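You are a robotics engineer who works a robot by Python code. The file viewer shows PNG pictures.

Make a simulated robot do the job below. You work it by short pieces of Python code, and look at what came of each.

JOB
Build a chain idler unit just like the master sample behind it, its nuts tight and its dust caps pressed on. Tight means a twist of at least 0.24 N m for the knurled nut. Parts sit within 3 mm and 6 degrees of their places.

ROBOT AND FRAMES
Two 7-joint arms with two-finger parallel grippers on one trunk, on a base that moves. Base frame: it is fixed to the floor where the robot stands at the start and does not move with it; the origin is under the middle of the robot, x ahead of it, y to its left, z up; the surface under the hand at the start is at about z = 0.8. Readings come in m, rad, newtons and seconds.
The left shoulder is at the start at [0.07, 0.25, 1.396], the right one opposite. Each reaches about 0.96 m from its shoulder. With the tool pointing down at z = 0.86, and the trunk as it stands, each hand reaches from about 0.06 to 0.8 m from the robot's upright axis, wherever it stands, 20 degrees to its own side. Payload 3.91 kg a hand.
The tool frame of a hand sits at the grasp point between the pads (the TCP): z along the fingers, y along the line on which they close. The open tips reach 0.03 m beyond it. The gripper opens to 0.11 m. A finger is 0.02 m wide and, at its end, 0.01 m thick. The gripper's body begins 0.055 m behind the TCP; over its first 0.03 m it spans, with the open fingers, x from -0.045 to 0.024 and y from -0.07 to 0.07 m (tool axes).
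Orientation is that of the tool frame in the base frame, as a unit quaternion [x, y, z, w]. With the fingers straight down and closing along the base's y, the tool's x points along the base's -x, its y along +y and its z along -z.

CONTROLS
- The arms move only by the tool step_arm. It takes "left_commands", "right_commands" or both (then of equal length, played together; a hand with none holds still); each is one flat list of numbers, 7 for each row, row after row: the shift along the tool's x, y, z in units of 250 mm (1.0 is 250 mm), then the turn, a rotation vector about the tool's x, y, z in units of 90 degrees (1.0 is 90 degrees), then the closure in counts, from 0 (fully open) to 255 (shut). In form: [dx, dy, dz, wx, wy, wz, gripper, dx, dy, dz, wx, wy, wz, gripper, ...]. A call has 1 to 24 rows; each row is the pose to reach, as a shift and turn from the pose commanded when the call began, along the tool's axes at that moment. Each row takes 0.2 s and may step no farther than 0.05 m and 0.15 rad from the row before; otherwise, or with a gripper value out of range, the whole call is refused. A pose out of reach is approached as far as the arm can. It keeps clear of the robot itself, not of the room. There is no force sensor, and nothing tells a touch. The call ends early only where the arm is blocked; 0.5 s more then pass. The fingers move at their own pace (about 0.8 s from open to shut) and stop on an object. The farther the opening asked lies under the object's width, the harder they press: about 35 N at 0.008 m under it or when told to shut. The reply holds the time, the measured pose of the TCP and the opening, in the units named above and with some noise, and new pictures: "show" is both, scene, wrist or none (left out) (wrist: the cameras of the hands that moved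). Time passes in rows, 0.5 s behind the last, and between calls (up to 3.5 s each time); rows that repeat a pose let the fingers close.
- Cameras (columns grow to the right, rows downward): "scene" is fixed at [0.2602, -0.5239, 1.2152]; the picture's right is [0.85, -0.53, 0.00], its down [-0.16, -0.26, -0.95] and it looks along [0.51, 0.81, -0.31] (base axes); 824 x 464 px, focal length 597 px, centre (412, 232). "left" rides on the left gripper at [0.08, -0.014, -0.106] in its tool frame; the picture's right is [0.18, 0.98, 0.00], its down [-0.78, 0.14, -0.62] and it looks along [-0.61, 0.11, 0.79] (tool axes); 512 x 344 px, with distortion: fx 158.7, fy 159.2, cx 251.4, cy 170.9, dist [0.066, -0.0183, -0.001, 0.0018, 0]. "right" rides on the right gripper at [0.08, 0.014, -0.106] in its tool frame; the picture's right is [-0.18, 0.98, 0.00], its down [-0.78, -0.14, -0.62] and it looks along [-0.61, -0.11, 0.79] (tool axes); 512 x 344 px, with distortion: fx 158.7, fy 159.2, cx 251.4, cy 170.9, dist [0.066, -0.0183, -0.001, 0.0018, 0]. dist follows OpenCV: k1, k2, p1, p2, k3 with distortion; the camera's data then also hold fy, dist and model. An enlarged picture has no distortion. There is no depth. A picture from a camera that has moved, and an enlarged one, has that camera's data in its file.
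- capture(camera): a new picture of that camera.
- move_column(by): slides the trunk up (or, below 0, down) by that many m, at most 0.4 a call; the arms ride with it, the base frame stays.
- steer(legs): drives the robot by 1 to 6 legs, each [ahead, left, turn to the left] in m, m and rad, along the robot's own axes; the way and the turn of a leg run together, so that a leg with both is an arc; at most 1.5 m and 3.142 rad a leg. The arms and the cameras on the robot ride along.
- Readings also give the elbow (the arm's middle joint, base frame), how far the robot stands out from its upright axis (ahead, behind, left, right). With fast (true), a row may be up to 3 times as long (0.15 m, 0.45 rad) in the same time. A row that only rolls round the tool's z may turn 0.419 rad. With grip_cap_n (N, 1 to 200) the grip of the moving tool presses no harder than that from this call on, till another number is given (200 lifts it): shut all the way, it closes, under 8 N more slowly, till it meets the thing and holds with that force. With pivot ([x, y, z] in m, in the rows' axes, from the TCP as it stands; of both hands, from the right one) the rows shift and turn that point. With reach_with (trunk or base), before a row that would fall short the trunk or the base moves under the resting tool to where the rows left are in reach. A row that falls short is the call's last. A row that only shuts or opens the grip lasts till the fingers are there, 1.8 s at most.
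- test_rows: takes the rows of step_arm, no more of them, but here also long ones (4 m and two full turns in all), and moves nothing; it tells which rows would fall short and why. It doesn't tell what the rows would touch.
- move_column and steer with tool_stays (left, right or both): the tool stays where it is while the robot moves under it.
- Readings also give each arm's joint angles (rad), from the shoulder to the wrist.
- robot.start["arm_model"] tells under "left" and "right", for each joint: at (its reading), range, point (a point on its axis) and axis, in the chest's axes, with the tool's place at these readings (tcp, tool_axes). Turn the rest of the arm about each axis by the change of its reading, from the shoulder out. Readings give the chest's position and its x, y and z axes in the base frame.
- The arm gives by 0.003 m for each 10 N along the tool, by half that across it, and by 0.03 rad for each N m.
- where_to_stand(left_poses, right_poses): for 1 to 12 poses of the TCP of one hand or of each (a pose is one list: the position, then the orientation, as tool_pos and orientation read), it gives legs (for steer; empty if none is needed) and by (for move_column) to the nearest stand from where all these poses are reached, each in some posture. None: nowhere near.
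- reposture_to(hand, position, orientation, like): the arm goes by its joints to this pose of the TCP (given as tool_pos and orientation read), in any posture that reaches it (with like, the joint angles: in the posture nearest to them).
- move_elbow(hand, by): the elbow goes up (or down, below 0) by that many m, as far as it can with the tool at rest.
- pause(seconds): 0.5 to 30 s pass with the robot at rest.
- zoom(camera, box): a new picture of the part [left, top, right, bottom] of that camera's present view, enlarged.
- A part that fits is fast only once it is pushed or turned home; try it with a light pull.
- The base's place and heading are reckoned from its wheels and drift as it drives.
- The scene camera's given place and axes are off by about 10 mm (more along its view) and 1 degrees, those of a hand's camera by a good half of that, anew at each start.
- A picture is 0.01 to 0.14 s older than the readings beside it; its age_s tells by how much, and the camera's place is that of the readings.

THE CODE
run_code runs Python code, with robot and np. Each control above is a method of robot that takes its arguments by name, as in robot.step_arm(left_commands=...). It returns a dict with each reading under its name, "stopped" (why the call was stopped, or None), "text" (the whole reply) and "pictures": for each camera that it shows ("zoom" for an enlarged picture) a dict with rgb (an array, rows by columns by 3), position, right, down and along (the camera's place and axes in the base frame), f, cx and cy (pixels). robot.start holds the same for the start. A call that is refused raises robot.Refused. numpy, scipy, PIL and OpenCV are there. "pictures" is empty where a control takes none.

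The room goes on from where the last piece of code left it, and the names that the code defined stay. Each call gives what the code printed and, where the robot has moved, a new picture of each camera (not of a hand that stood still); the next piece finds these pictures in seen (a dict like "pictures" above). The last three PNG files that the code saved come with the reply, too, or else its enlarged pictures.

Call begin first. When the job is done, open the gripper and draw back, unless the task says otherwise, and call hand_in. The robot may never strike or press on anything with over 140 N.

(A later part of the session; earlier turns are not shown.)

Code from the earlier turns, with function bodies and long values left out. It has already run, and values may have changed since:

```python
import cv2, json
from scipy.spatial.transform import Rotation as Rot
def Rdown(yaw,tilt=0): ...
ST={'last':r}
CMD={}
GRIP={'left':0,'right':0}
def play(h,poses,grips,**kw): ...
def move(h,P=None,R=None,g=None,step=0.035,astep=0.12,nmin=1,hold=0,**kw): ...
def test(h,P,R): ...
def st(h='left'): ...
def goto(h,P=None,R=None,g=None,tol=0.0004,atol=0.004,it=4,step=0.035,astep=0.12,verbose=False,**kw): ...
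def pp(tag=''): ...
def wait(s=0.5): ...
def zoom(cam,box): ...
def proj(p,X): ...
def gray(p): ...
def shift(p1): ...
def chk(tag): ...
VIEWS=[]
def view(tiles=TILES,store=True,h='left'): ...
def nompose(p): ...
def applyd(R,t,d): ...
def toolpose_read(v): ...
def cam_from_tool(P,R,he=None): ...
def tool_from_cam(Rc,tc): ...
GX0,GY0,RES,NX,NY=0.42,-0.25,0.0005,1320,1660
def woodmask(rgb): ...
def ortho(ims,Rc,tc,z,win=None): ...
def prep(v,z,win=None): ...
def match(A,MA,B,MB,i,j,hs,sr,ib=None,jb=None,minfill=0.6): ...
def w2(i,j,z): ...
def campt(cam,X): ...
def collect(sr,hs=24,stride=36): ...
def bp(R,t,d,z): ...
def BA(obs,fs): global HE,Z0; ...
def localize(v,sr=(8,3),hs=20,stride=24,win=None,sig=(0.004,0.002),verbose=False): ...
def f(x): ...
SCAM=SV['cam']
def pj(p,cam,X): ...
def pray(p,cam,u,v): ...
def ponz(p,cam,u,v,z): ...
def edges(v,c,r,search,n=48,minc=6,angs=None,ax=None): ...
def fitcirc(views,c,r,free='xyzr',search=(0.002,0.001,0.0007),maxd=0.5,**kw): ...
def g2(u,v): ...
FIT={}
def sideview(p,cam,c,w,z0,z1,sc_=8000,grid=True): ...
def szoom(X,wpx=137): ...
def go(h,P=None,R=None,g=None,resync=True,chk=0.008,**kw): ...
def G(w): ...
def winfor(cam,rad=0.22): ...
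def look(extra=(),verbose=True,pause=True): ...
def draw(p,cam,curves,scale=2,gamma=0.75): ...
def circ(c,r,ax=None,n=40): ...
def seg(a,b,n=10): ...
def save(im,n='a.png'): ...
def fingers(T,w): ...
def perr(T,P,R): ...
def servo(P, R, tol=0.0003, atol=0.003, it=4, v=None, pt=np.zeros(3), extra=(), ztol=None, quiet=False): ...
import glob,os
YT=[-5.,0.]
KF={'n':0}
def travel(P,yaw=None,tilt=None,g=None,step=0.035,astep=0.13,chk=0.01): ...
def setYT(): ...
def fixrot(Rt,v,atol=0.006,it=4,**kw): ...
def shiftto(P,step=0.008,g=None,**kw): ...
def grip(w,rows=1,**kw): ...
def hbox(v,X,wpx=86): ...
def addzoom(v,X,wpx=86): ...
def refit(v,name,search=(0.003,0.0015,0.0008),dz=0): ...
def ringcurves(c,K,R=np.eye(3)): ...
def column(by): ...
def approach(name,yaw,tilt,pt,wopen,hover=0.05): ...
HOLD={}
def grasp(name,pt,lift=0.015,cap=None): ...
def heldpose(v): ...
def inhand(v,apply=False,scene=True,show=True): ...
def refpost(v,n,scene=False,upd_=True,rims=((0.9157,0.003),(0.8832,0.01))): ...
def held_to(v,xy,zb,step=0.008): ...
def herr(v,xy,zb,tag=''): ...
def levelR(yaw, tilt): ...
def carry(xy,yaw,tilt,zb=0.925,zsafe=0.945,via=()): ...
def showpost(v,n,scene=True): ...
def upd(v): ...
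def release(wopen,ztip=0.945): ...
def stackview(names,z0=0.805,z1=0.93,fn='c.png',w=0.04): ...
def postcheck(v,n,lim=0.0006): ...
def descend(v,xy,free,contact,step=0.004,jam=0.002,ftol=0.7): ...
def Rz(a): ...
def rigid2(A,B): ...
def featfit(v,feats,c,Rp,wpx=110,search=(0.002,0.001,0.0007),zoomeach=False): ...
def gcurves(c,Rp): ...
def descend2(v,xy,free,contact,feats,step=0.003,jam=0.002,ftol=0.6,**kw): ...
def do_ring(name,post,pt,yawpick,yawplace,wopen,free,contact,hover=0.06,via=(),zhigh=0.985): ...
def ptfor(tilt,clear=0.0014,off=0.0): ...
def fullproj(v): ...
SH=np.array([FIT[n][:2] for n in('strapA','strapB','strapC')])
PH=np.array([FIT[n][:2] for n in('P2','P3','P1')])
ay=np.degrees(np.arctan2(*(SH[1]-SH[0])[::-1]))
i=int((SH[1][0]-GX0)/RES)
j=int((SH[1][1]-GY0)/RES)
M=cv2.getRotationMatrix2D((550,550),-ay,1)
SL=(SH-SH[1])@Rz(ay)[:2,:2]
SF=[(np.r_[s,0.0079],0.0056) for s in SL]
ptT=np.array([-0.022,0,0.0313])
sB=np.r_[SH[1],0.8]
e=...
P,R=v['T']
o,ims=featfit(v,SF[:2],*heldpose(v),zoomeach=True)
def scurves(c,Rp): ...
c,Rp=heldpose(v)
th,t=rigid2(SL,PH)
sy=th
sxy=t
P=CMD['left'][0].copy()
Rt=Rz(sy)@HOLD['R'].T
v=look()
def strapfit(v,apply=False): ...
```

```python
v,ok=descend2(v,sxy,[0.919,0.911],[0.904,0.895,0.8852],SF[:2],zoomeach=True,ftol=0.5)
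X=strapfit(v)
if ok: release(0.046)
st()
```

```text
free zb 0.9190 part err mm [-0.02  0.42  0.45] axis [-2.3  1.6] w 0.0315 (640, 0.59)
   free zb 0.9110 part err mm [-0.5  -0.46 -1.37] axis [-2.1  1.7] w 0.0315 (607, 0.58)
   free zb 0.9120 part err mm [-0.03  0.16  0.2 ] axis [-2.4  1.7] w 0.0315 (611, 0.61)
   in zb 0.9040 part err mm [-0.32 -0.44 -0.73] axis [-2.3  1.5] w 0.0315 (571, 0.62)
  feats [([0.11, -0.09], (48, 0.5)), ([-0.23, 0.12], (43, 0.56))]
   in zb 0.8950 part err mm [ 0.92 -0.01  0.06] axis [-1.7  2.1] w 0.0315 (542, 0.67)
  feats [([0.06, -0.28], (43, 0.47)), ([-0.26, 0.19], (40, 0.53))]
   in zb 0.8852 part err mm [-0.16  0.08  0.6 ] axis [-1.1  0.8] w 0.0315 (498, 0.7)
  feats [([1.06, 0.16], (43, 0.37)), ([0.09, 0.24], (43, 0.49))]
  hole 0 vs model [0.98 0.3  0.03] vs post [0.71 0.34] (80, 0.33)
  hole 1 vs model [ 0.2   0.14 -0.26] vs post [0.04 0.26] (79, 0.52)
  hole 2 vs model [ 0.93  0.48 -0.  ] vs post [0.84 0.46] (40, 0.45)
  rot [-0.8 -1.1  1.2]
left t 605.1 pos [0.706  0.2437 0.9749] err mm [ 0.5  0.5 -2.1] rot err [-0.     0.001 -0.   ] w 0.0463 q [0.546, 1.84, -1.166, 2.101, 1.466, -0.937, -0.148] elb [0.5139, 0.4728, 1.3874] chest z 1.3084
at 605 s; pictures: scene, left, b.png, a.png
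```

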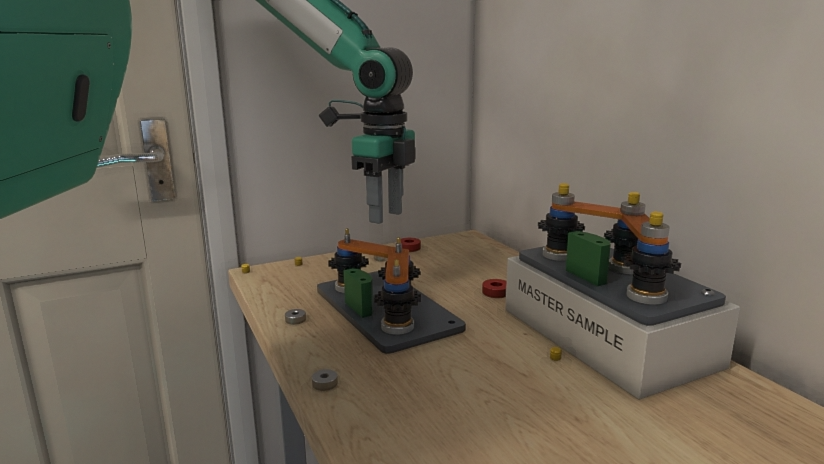

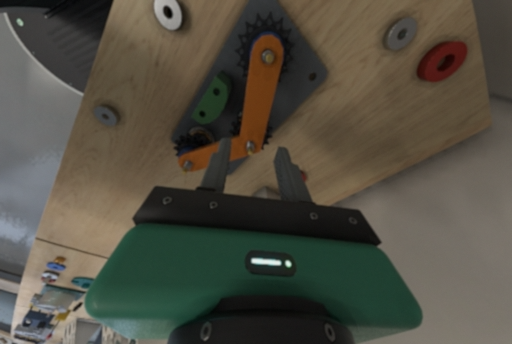

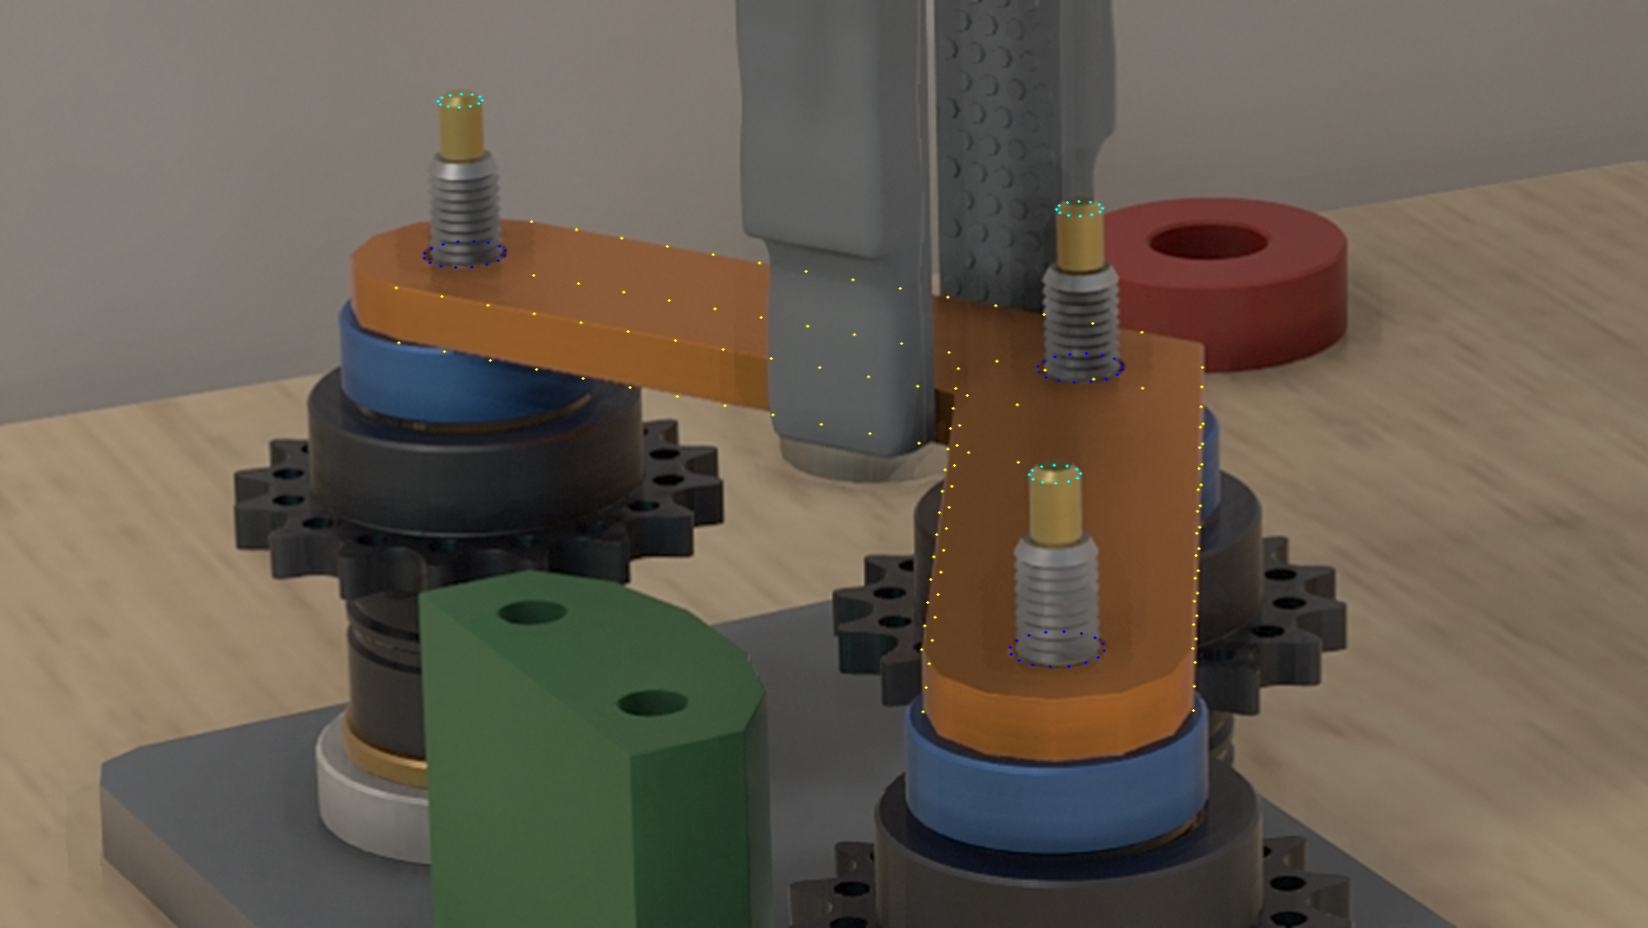

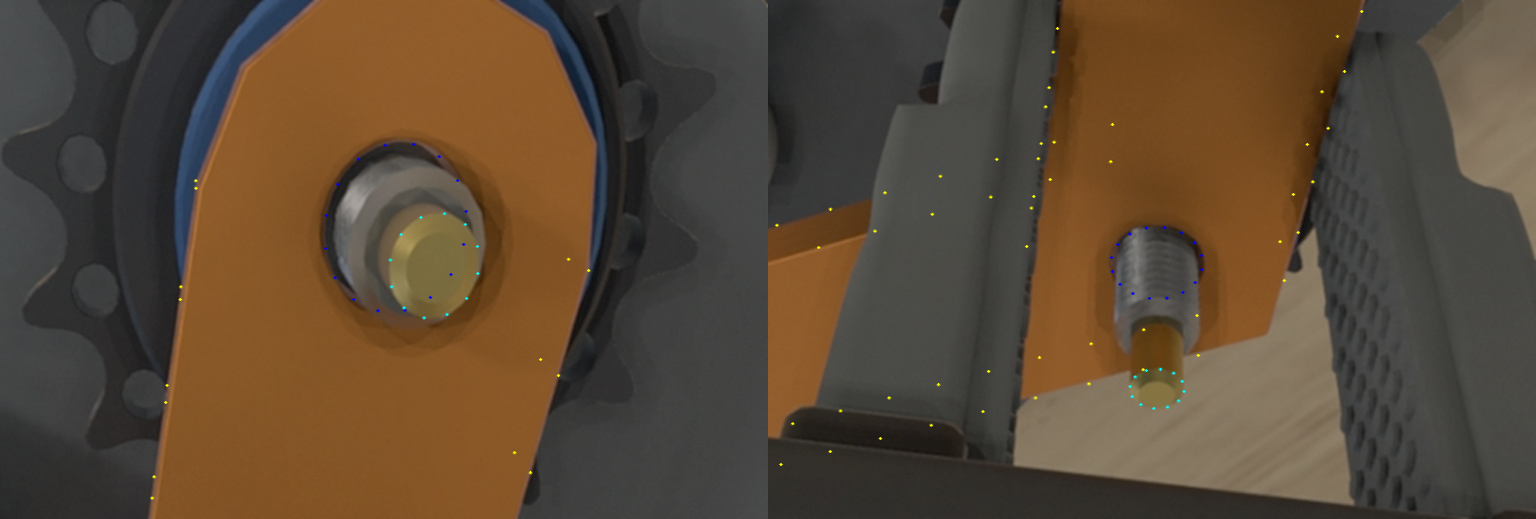

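```python
ptN=ptfor(0,clear=0.0022)
travel([*FIT['nut3'][:2],0.975],-5,0,g=G(0.046))
v=approach('nut3',-5,0,ptN,0.046,hover=0.05)
v=grasp('nut3',ptN);st();os.replace('b.png','c.png')
P=CMD['left'][0].copy();P[2]=0.977;travel(P)
travel([0.76,0.36,0.977],0,0)
column(0.08)
v=carry(FIT['P2'][:2],95,0,via=[(0.70,0.33,60)]);refpost(v,'P2',True,rims=((0.9157,0.003),));showpost(v,'P2');st()
```

```text
look (296, 0.63, array([0.25, 0.26, 0.16, 0.05, 0.08, 0.05]), array([-0.7, -1.3,  0.7, -0.2, -0.6,  0.4])) T [0.8035 0.4305 0.8837] w 0.0463
  refit nut3 [([-0.09, 0.03], (96, 0.81)), ([-0.13, 0.07], (91, 0.67))]
  refit nut3 [([0.01, 0.02], (90, 0.69)), ([0.03, 0.04], (93, 0.75))]
  at grasp e [0.39 0.57 0.35] (189, 0.49)
  refit nut3 [([-0.04, -0.02], (90, 0.73)), ([0.01, -0.05], (91, 0.66))]
  refit nut3 [([0.35, 0.32], (88, 0.77)), ([0.41, 0.28], (88, 0.69))]
  width 0.0304 hold c [ 0.2    -0.1751 32.1583] vs [ 0.   0.  32.2]
  in hand: shift [([-0.04, -0.03], (43, 0.74)), ([-0.01, -0.05], (43, 0.63))] axis [ 0.5 -0.2] w 0.0304
left t 615.2 pos [0.8029 0.4322 0.8448] err mm [-0.5  0.3 -1.7] rot err [-0.002  0.004  0.001] w 0.0304 q [0.487, 1.63, -1.381, 1.358, 1.904, -0.721, 0.087] elb [0.5498, 0.4572, 1.3102] chest z 1.3061
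column None [0.1338, -0.0431, 1.3855] [0.5284, 0.4663, 1.4392]
    zb 0.9450 part err mm [-0.24 -0.44  0.01] axis [ 3.8 -4.1] w 0.0304 (508, 0.57)
  in hand: shift [([0.06, -0.02], (37, 0.65)), ([-0.03, 0.04], (43, 0.67))] axis [ 3.8 -4.1] w 0.0304
    zb 0.9250 part err mm [ 0.05 -0.53  1.24] axis [ 3.6 -4. ] w 0.0304 (473, 0.54)
  post P2 [([-0.04, -0.01], (44, 0.55))]
left t 626.1 pos [0.6701 0.3114 0.9579] err mm [-0.   1.  -0.3] rot err [0.001 0.002 0.   ] w 0.0304 q [0.415, 1.799, -1.382, 1.988, 1.335, -0.62, 2.585] elb [0.5255, 0.4718, 1.4532] chest z 1.3855
at 626 s; pictures: scene, right, left, c.png, a.png, b.png
```

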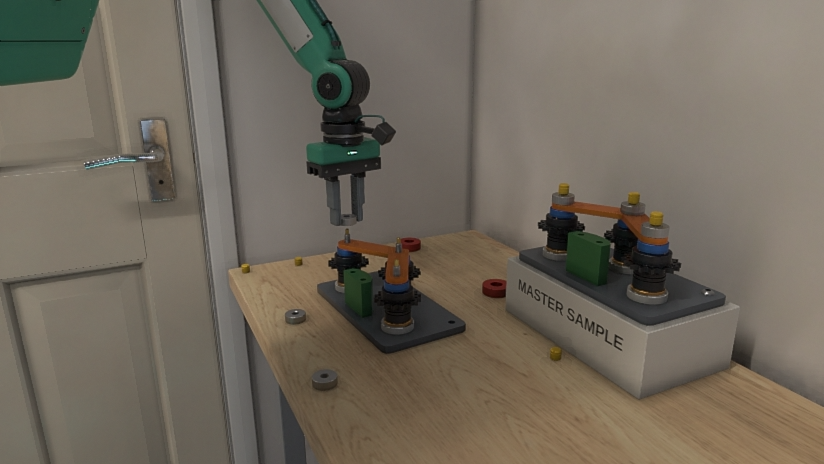

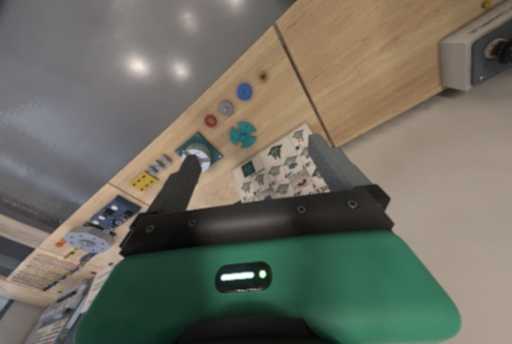

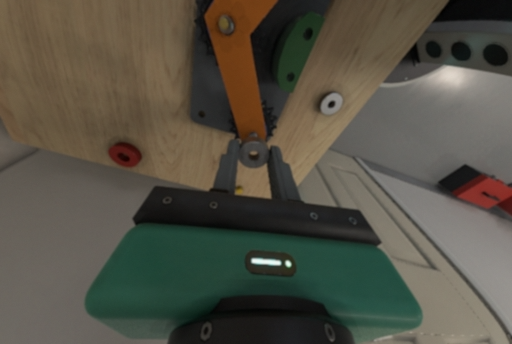

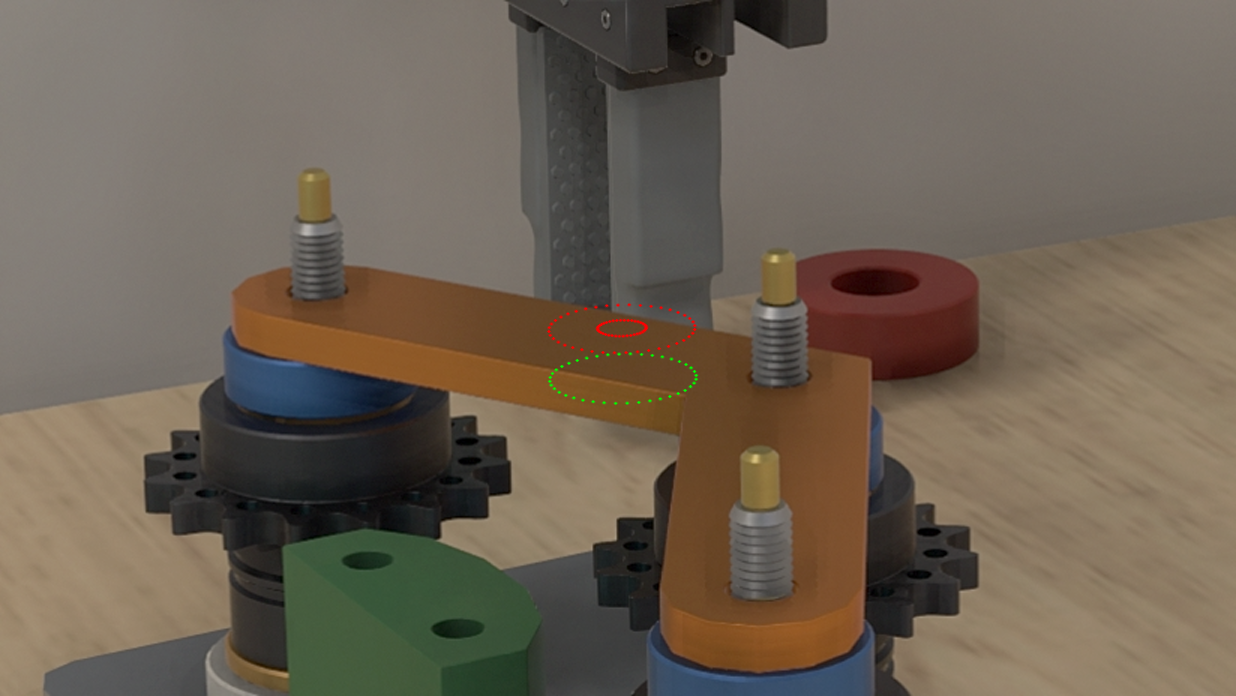

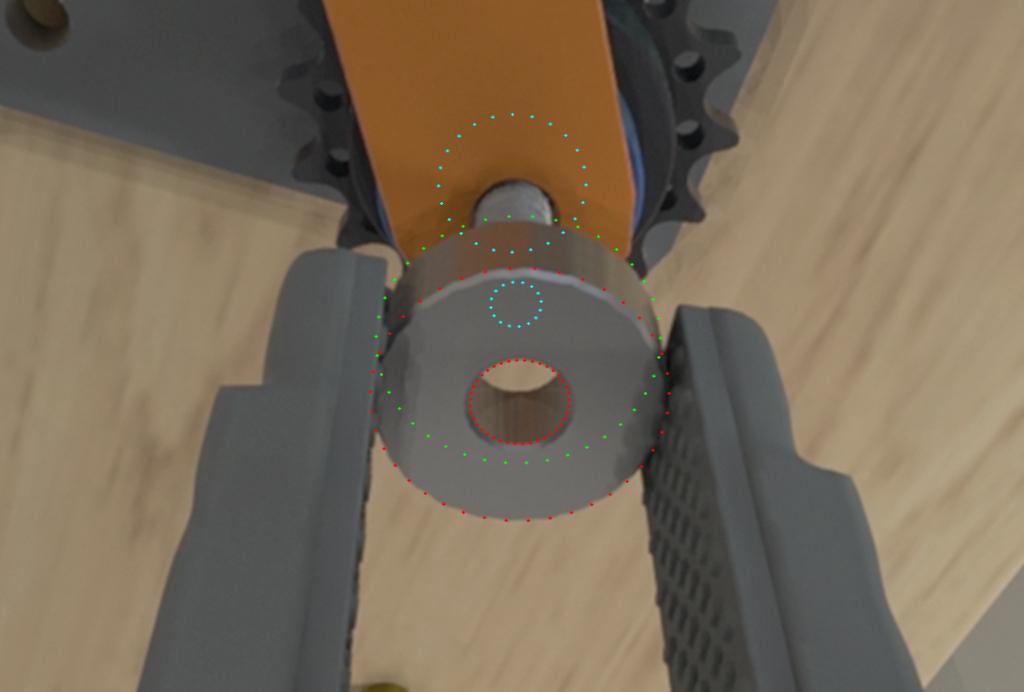

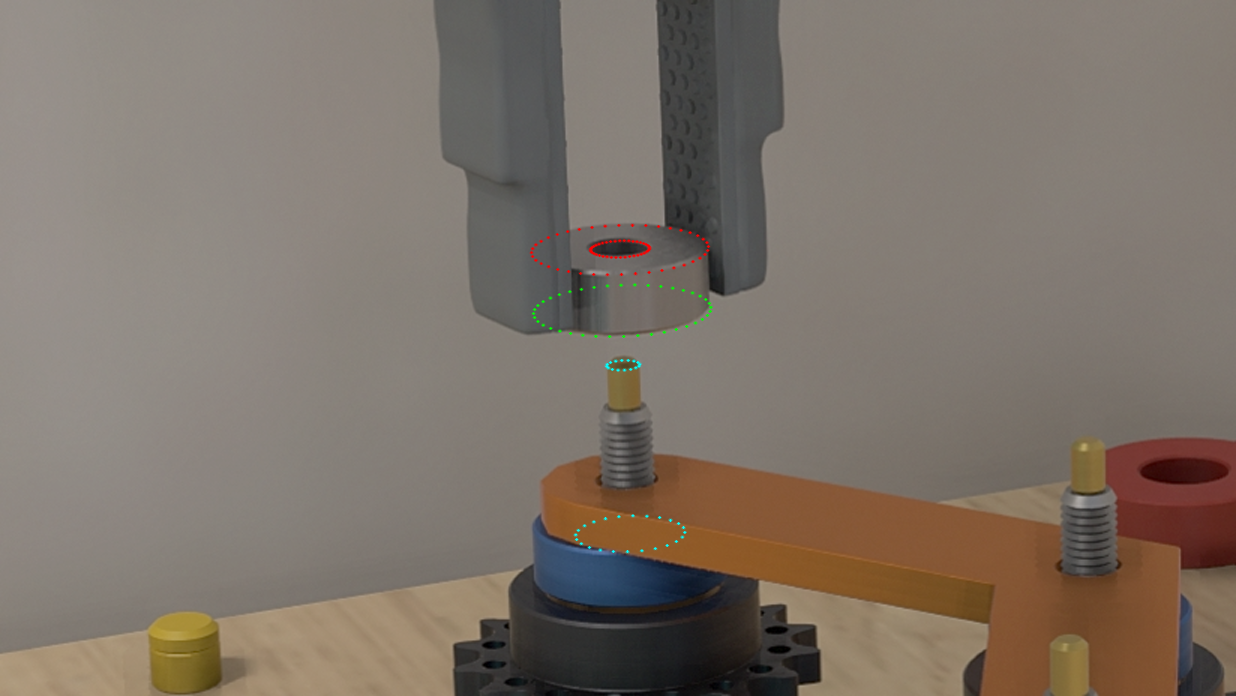

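```python
v,ok=descend(v,FIT['P2'][:2],[0.919,0.911],[0.9065,0.9035,0.9005,0.8975,0.8945],step=0.002,jam=0.0016,ftol=0.5);showpost(v,'P2');st()
```

```text
free zb 0.9190 part err mm [-0.62  0.15  0.1 ] axis [ 3.8 -3.9] w 0.0304 (449, 0.58)
   free zb 0.9110 part err mm [ 0.26 -0.01 -0.21] axis [ 3.7 -4.1] w 0.0304 (433, 0.53)
   in zb 0.9065 part err mm [-0.01  0.07 -0.29] axis [ 3.9 -3.9] w 0.0304 (421, 0.58)
  in hand: shift [([0.04, -0.08], (39, 0.54)), ([-0.05, 0.01], (43, 0.74))] axis [ 3.9 -3.9] w 0.0304
   in zb 0.9035 part err mm [0.12 0.19 0.41] axis [ 3.8 -4. ] w 0.0304 (413, 0.58)
  in hand: shift [([0.52, 0.13], (40, 0.45)), ([-0.04, 0.03], (43, 0.7))] axis [ 3.8 -4. ] w 0.0304
   in zb 0.9005 part err mm [ 0.05 -0.12  0.89] axis [ 3.  -3.2] w 0.0304 (414, 0.55)
  in hand: shift [([0.34, -0.29], (38, 0.47)), ([0.03, -0.09], (43, 0.6))] axis [ 3.  -3.2] w 0.0304
   in zb 0.8975 part err mm [ 0.03 -0.11  3.88] axis [ 3.1 -4.3] w 0.0304 (415, 0.56)
  in hand: shift [([0.35, -0.26], (44, 0.41)), ([0.07, -0.09], (44, 0.66))] axis [ 3.1 -4.3] w 0.0304
  JAM?
left t 633.5 pos [0.6709 0.3105 0.9334] err mm [ 0.8 -0.3  3.7] rot err [ 0.002  0.    -0.003] w 0.0304 q [0.4, 1.745, -1.398, 1.941, 1.295, -0.593, 2.609] elb [0.5344, 0.4655, 1.4347] chest z 1.3878
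at 634 s; pictures: scene, left, a.png, b.png
```

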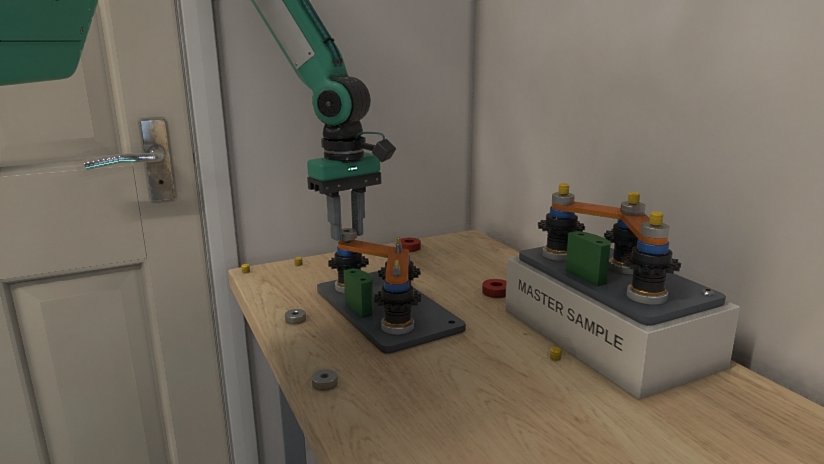

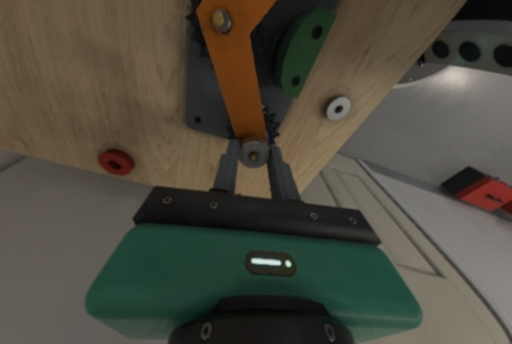

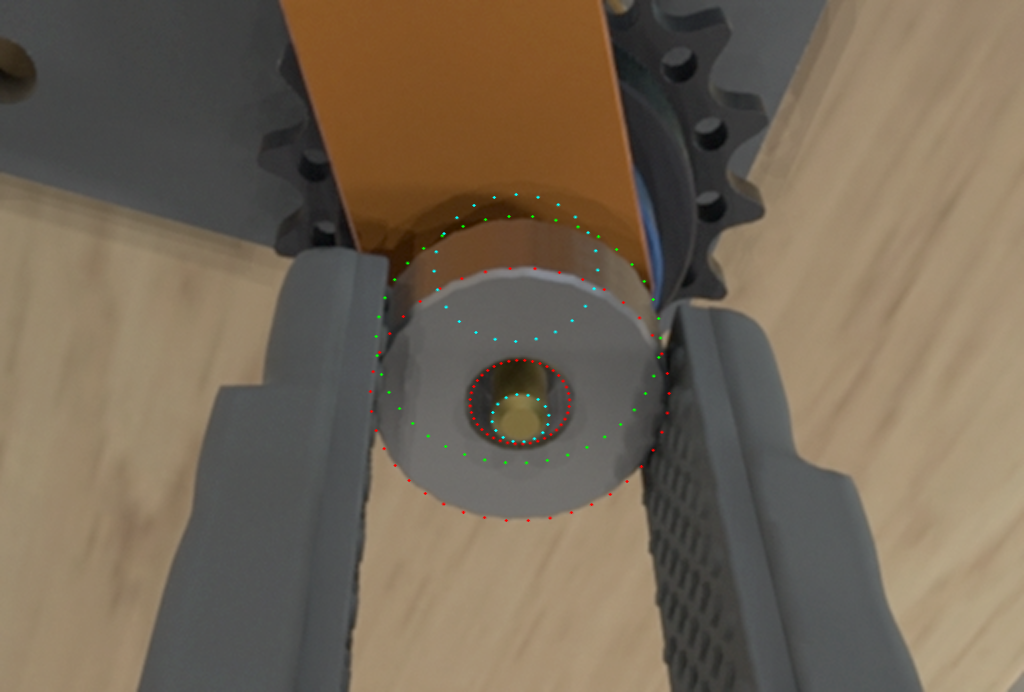

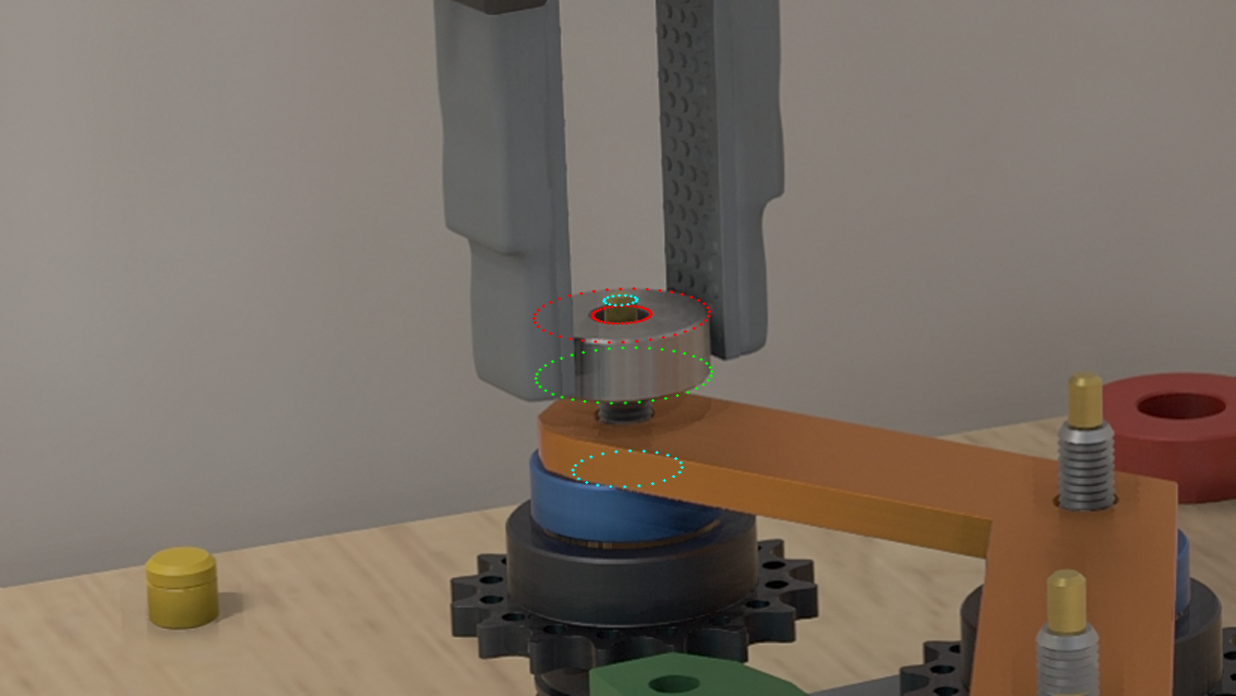

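```python
def turn(xy,deg,dz,astep=0.12,**kw):
    P0,R0=CMD['left'];n=max(1,int(np.ceil(abs(np.radians(deg))/astep)));c=np.r_[xy,P0[2]]
    ps=[(c+Rz(deg*s)@(P0-c)+[0,0,dz*s],Rz(deg*s)@R0) for s in np.arange(1,n+1)/n];ps.append(ps[-1])
    r=play('left',ps,[GRIP['left']]*len(ps),**kw);YT[0]+=deg
    return r
def nutstate(xy,tag=''):
    v=look(verbose=False);c,Rp=heldpose(v);ea=Rot.from_matrix(v['T'][1]@CMD['left'][1].T).as_rotvec()
    print(tag,'yaw %.1f'%YT[0],'nut',((c[:2]-xy)*1000).round(2),'zb %.4f'%c[2],'T-cmd',((v['T'][0]-CMD['left'][0])*1000).round(2),'rot',(ea*1000).round(1),'w',v['w'],'q7',ST['last']['left_joint angles'][6],v['loc'][:2])
    return v
xy=FIT['P2'][:2].copy()
shiftto(CMD['left'][0]+[0,0,0.0022],step=0.002);v=nutstate(xy)
for k in range(2):
    turn(xy,-90,-0.0003);v=nutstate(xy);inhand(v,show=False)
showpost(v,'P2')
```

```text
yaw 95.0 nut [ 0.02 -0.1 ] zb 0.9014 T-cmd [ 0.01 -0.1   1.68] rot [ 1.3 -0.  -1.8] w 0.0304 q7 2.611 (413, 0.56)
 yaw 5.0 nut [-0.11  0.01] zb 0.9009 T-cmd [-0.14  0.14  1.46] rot [-3.4 -2.   3.4] w 0.0304 q7 1.049 (365, 0.55)
  in hand: shift [([-0.3, -0.02], (37, 0.51)), ([0.0, -0.02], (43, 0.67))] axis [-5.  0.] w 0.0304
 yaw -85.0 nut [-0.02  0.2 ] zb 0.9005 T-cmd [0.03 0.24 1.42] rot [-2.4  1.3  1.1] w 0.0304 q7 -0.522 (473, 0.61)
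  in hand: shift [([-0.04, 0.21], (35, 0.46)), ([-0.15, -0.02], (46, 0.41))] axis [-2.2  5.4] w 0.0304
at 642 s; pictures: scene, left, a.png, b.png
```

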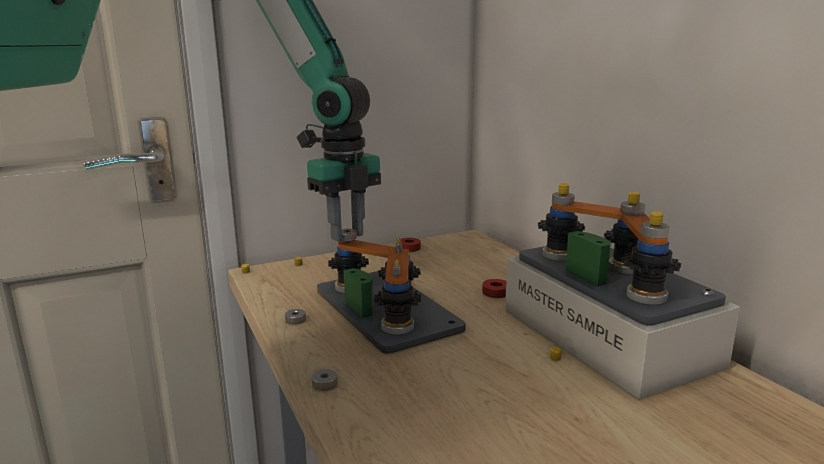

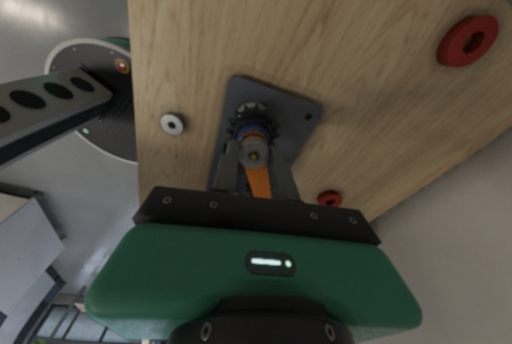

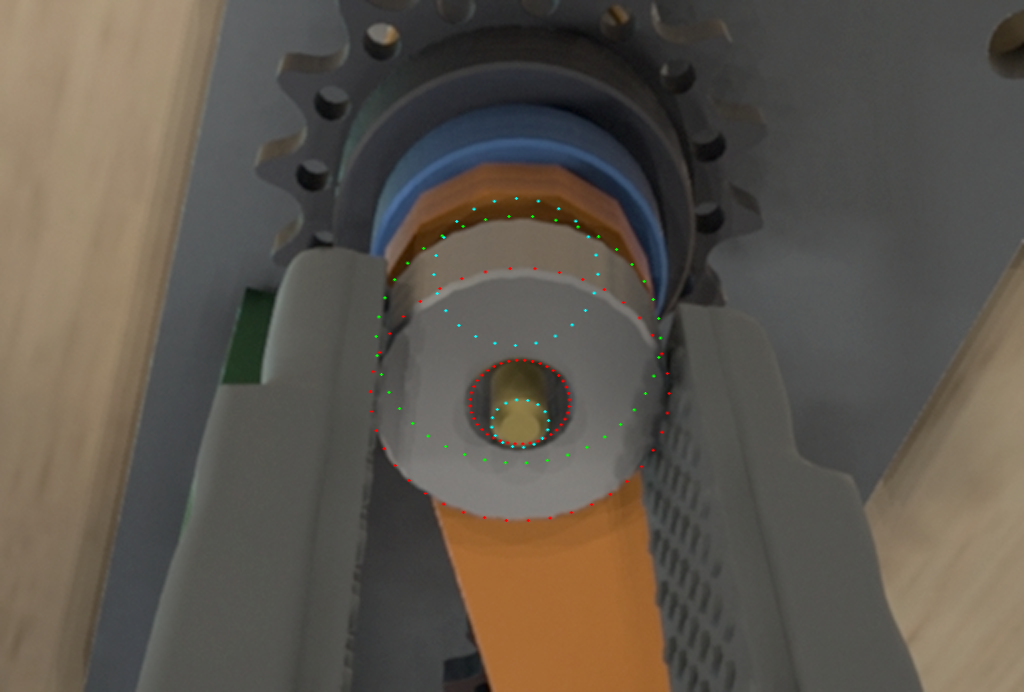

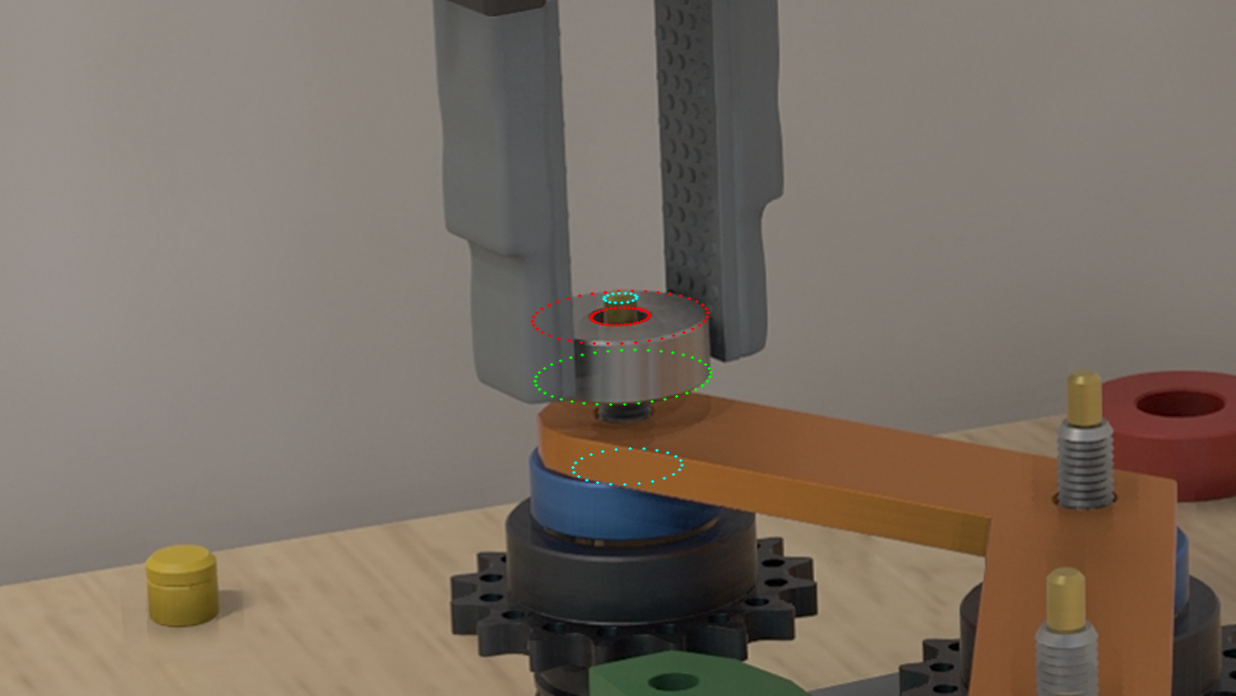

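```python
PITCH=0.0015;NUT={}
def nutz(v,xy,zb):
    # height of the nut from its top rims, hand camera and scene camera, xy known
    p=addzoom(v,[*xy,zb+0.0116],110);vs=[dict(cam=v['cam'],ims=[p])]
    x,q=fitcirc(vs,[*xy,zb+0.0115],0.0159,free='z',search=(0.0015,0.001,0.0007))
    return x[2]-0.0115,q
def regrip(xy,yaw,zb,cap=None):
    grip(0.044);v=look(verbose=False);P,R=v['T'];CMD['left']=(P,CMD['left'][1])
    turn(xy,yaw-YT[0],zb+ptN[2]+0.001-P[2],astep=0.145)
    v=look(verbose=False);KF['n']=0;upd(v);v=fixrot(Rdown(yaw),v,atol=0.007,ztol=0.03)
    z,q=nutz(v,xy,zb);print('  nut zb expected %.4f seen %.4f'%(zb,z),q)
    if q and q[1]>0.45 and abs(z-zb)<0.002: zb=z
    for k in range(3):
        e=v['T'][0]+v['T'][1]@ptN-np.r_[xy,zb]
        if np.linalg.norm(e[:2])<0.0005 and -0.0005<e[2]<0.0012: break
        shiftto(np.r_[xy,zb+0.0003]-v['T'][1]@ptN);v=look(verbose=False);upd(v)
    CMD['left']=(v['T'][0],v['T'][1]);YT[0]=YT[0]+np.degrees(Rot.from_matrix(v['T'][1]@Rdown(YT[0]).T).as_rotvec()[2])
    grip(0,**({'grip_cap_n':cap} if cap else {}));P,R=v['T']
    HOLD.update(c=R.T@(np.r_[xy,zb]-P),R=R.T.copy());print('  regrip c',(HOLD['c']*1000).round(2),'w',ST['last']['left_grip_width'])
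    return zb
def stroke(xy,deg,push=0.0):
    turn(xy,-deg,-PITCH*deg/360-push);v=nutstate(xy);return v,heldpose(v)[0][2]
v,zb=stroke(xy,120)
for k in range(3):
    zb=regrip(xy,100,zb);v,zb=stroke(xy,305,0.0005)
showpost(v,'P2');st()
```

```text
yaw -205.0 nut [0.12 0.02] zb 0.9000 T-cmd [0.08 0.03 1.42] rot [-0.1 -0.3  3.7] w 0.0303 q7 -2.595 (356, 0.55)
  nut zb expected 0.9000 seen 0.8996 (47, 0.83)
  regrip c [-0.22 -0.27 32.21] w 0.0308
 yaw -205.0 nut [-0.31  0.31] zb 0.8983 T-cmd [-0.25  0.31  0.46] rot [-0.2  1.9  1.7] w 0.0308 q7 -2.59 (346, 0.54)
  nut zb expected 0.8983 seen 0.8984 (45, 0.78)
  regrip c [ 0.52 -0.19 33.  ] w 0.0311
 yaw -205.1 nut [ 0.17 -0.03] zb 0.8964 T-cmd [ 0.17 -0.07 -0.28] rot [ 1.2  0.3 -0.1] w 0.0311 q7 -2.599 (344, 0.52)
  nut zb expected 0.8964 seen 0.8971 (45, 0.8)
  regrip c [-0.32  0.38 32.36] w 0.031
 yaw -204.8 nut [-0.02 -0.58] zb 0.8956 T-cmd [-0.06 -0.48  0.33] rot [-3.  -1.3 -3. ] w 0.031 q7 -2.606 (334, 0.5)
left t 712.9 pos [0.6718 0.311  0.9279] err mm [1.  0.  0.3] rot err [-0.004 -0.    -0.004] w 0.031 q [0.136, 1.749, -1.182, 1.93, 1.311, -0.534, -2.606] elb [0.5492, 0.457, 1.4407] chest z 1.3844
at 713 s; pictures: scene, left, a.png, b.png
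```

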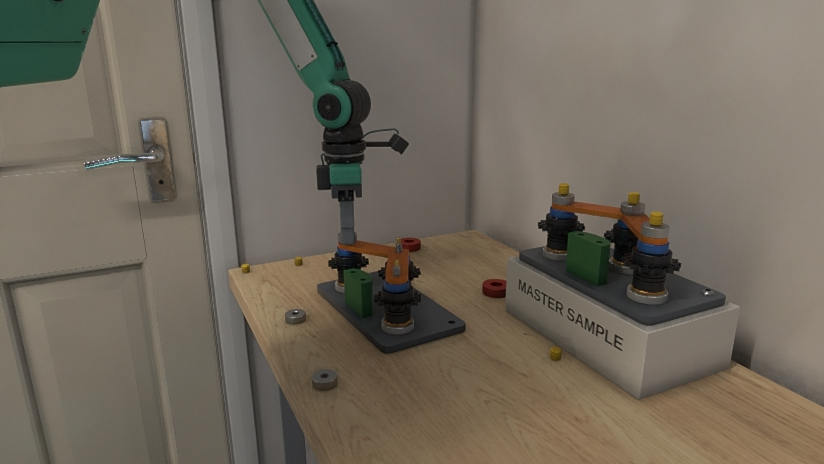

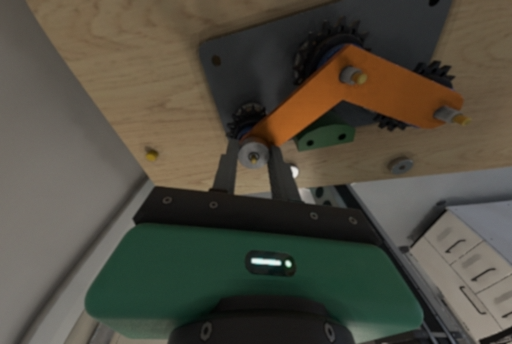

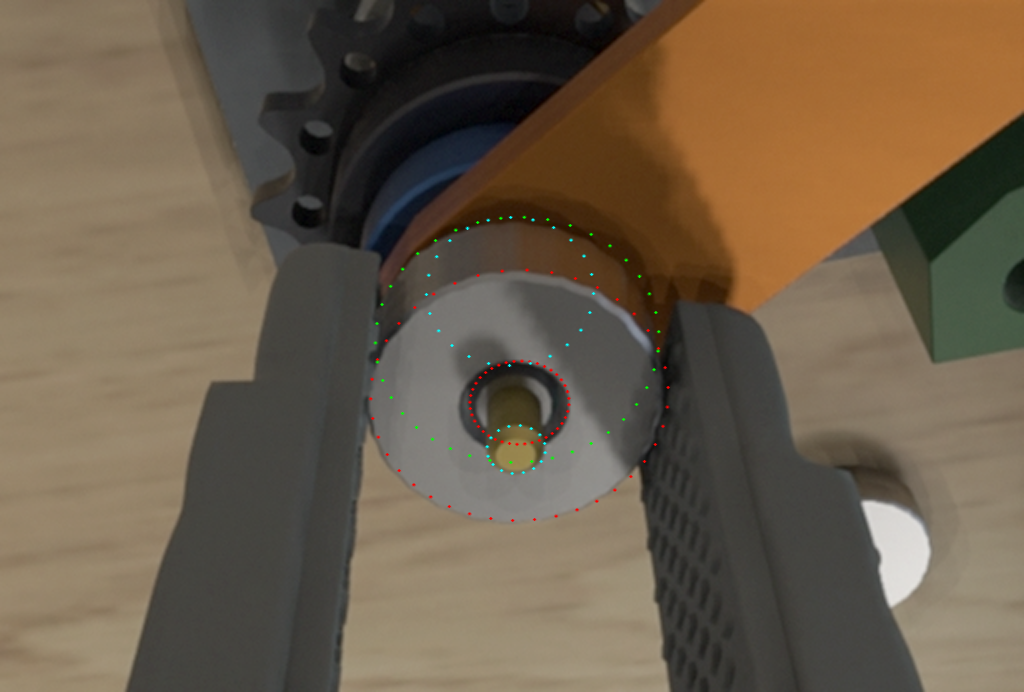

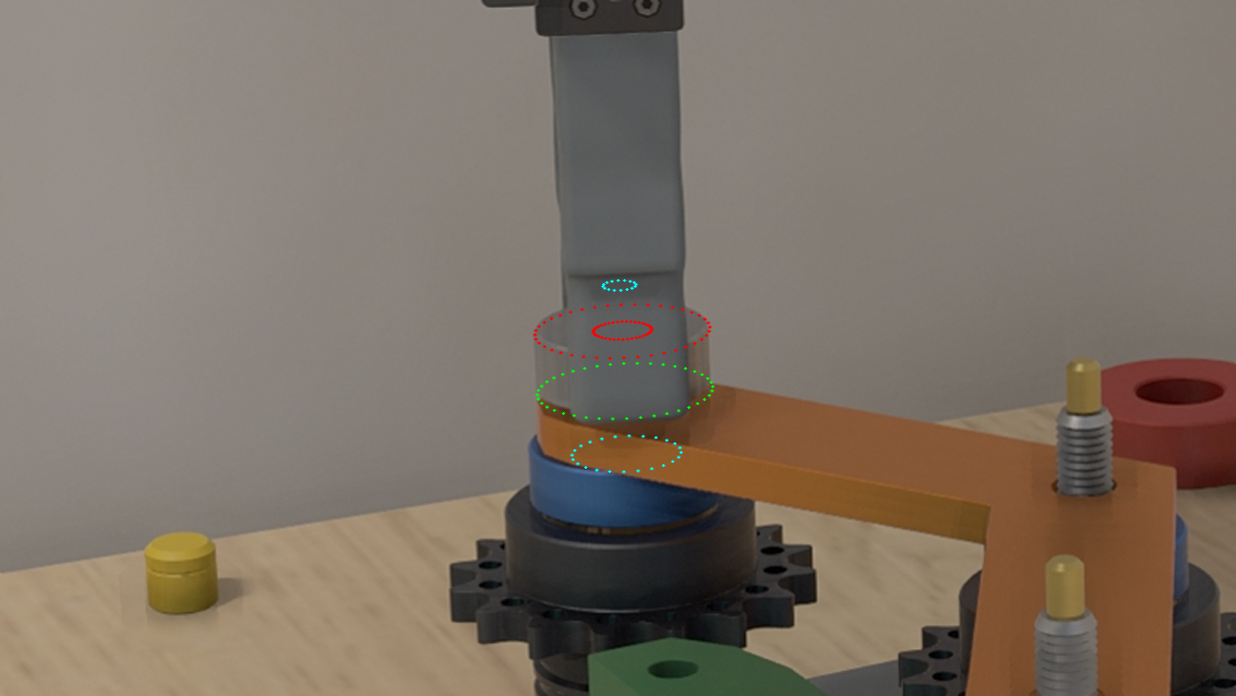

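```python
zb=regrip(xy,100,zb,cap=18);v,zb=stroke(xy,150);v,zb=stroke(xy,150)
zb=regrip(xy,100,zb)
for k in range(7):
    v,zb=stroke(xy,40)
    lag=Rot.from_matrix(v['T'][1]@CMD['left'][1].T).as_rotvec()[2]
    if lag>0.009: break
showpost(v,'P2');refpost(v,'P1',True,rims=((0.9157,0.003),));
```

```text
nut zb expected 0.8956 seen 0.8958 (46, 0.67)
  regrip c [-0.24 -0.14 32.07] w 0.0314
 yaw -50.1 nut [-0.1   0.13] zb 0.8952 T-cmd [-0.03  0.1   0.02] rot [ 0.8  2.3 -1.4] w 0.0314 q7 0.087 (483, 0.57)
 yaw -200.1 nut [0.1  0.01] zb 0.8945 T-cmd [ 0.24  0.01 -0.04] rot [ 0.1  4.4 -6.5] w 0.0314 q7 -2.522 (345, 0.54)
  nut zb expected 0.8945 seen 0.8947 (46, 0.78)
  regrip c [-0.27 -0.12 32.09] w 0.0312
 yaw 60.0 nut [-0.26 -0.15] zb 0.8947 T-cmd [-0.13 -0.12  0.11] rot [-1.1  4.1 -2.5] w 0.0312 q7 1.998 (413, 0.56)
 yaw 20.0 nut [-0.28  0.05] zb 0.8944 T-cmd [-0.19  0.08  0.05] rot [-1.1  3.  -2.9] w 0.0311 q7 1.304 (303, 0.59)
 yaw -20.0 nut [-0.15  0.13] zb 0.8942 T-cmd [-0.02  0.11  0.02] rot [ 0.6  4.2 -0.3] w 0.0311 q7 0.614 (394, 0.65)
 yaw -60.0 nut [-0.08  0.14] zb 0.8942 T-cmd [-0.03  0.17  0.14] rot [-0.7  1.6 -1.4] w 0.0311 q7 -0.08 (468, 0.59)
 yaw -100.0 nut [-0.02  0.11] zb 0.8940 T-cmd [0.04 0.16 0.13] rot [-1.7  1.7 -7.2] w 0.0311 q7 -0.782 (442, 0.53)
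 yaw -140.0 nut [0.03 0.01] zb 0.8939 T-cmd [0.06 0.1  0.16] rot [-2.7  0.7 -2.8] w 0.0311 q7 -1.473 (350, 0.56)
 yaw -180.0 nut [ 0.02 -0.07] zb 0.8937 T-cmd [ 0.14 -0.06  0.17] rot [-0.1  3.5 -0.6] w 0.0311 q7 -2.166 (350, 0.58)
  post P1 [([-0.06, -0.08], (78, 0.59))]
at 761 s; pictures: scene, left, a.png, b.png
```

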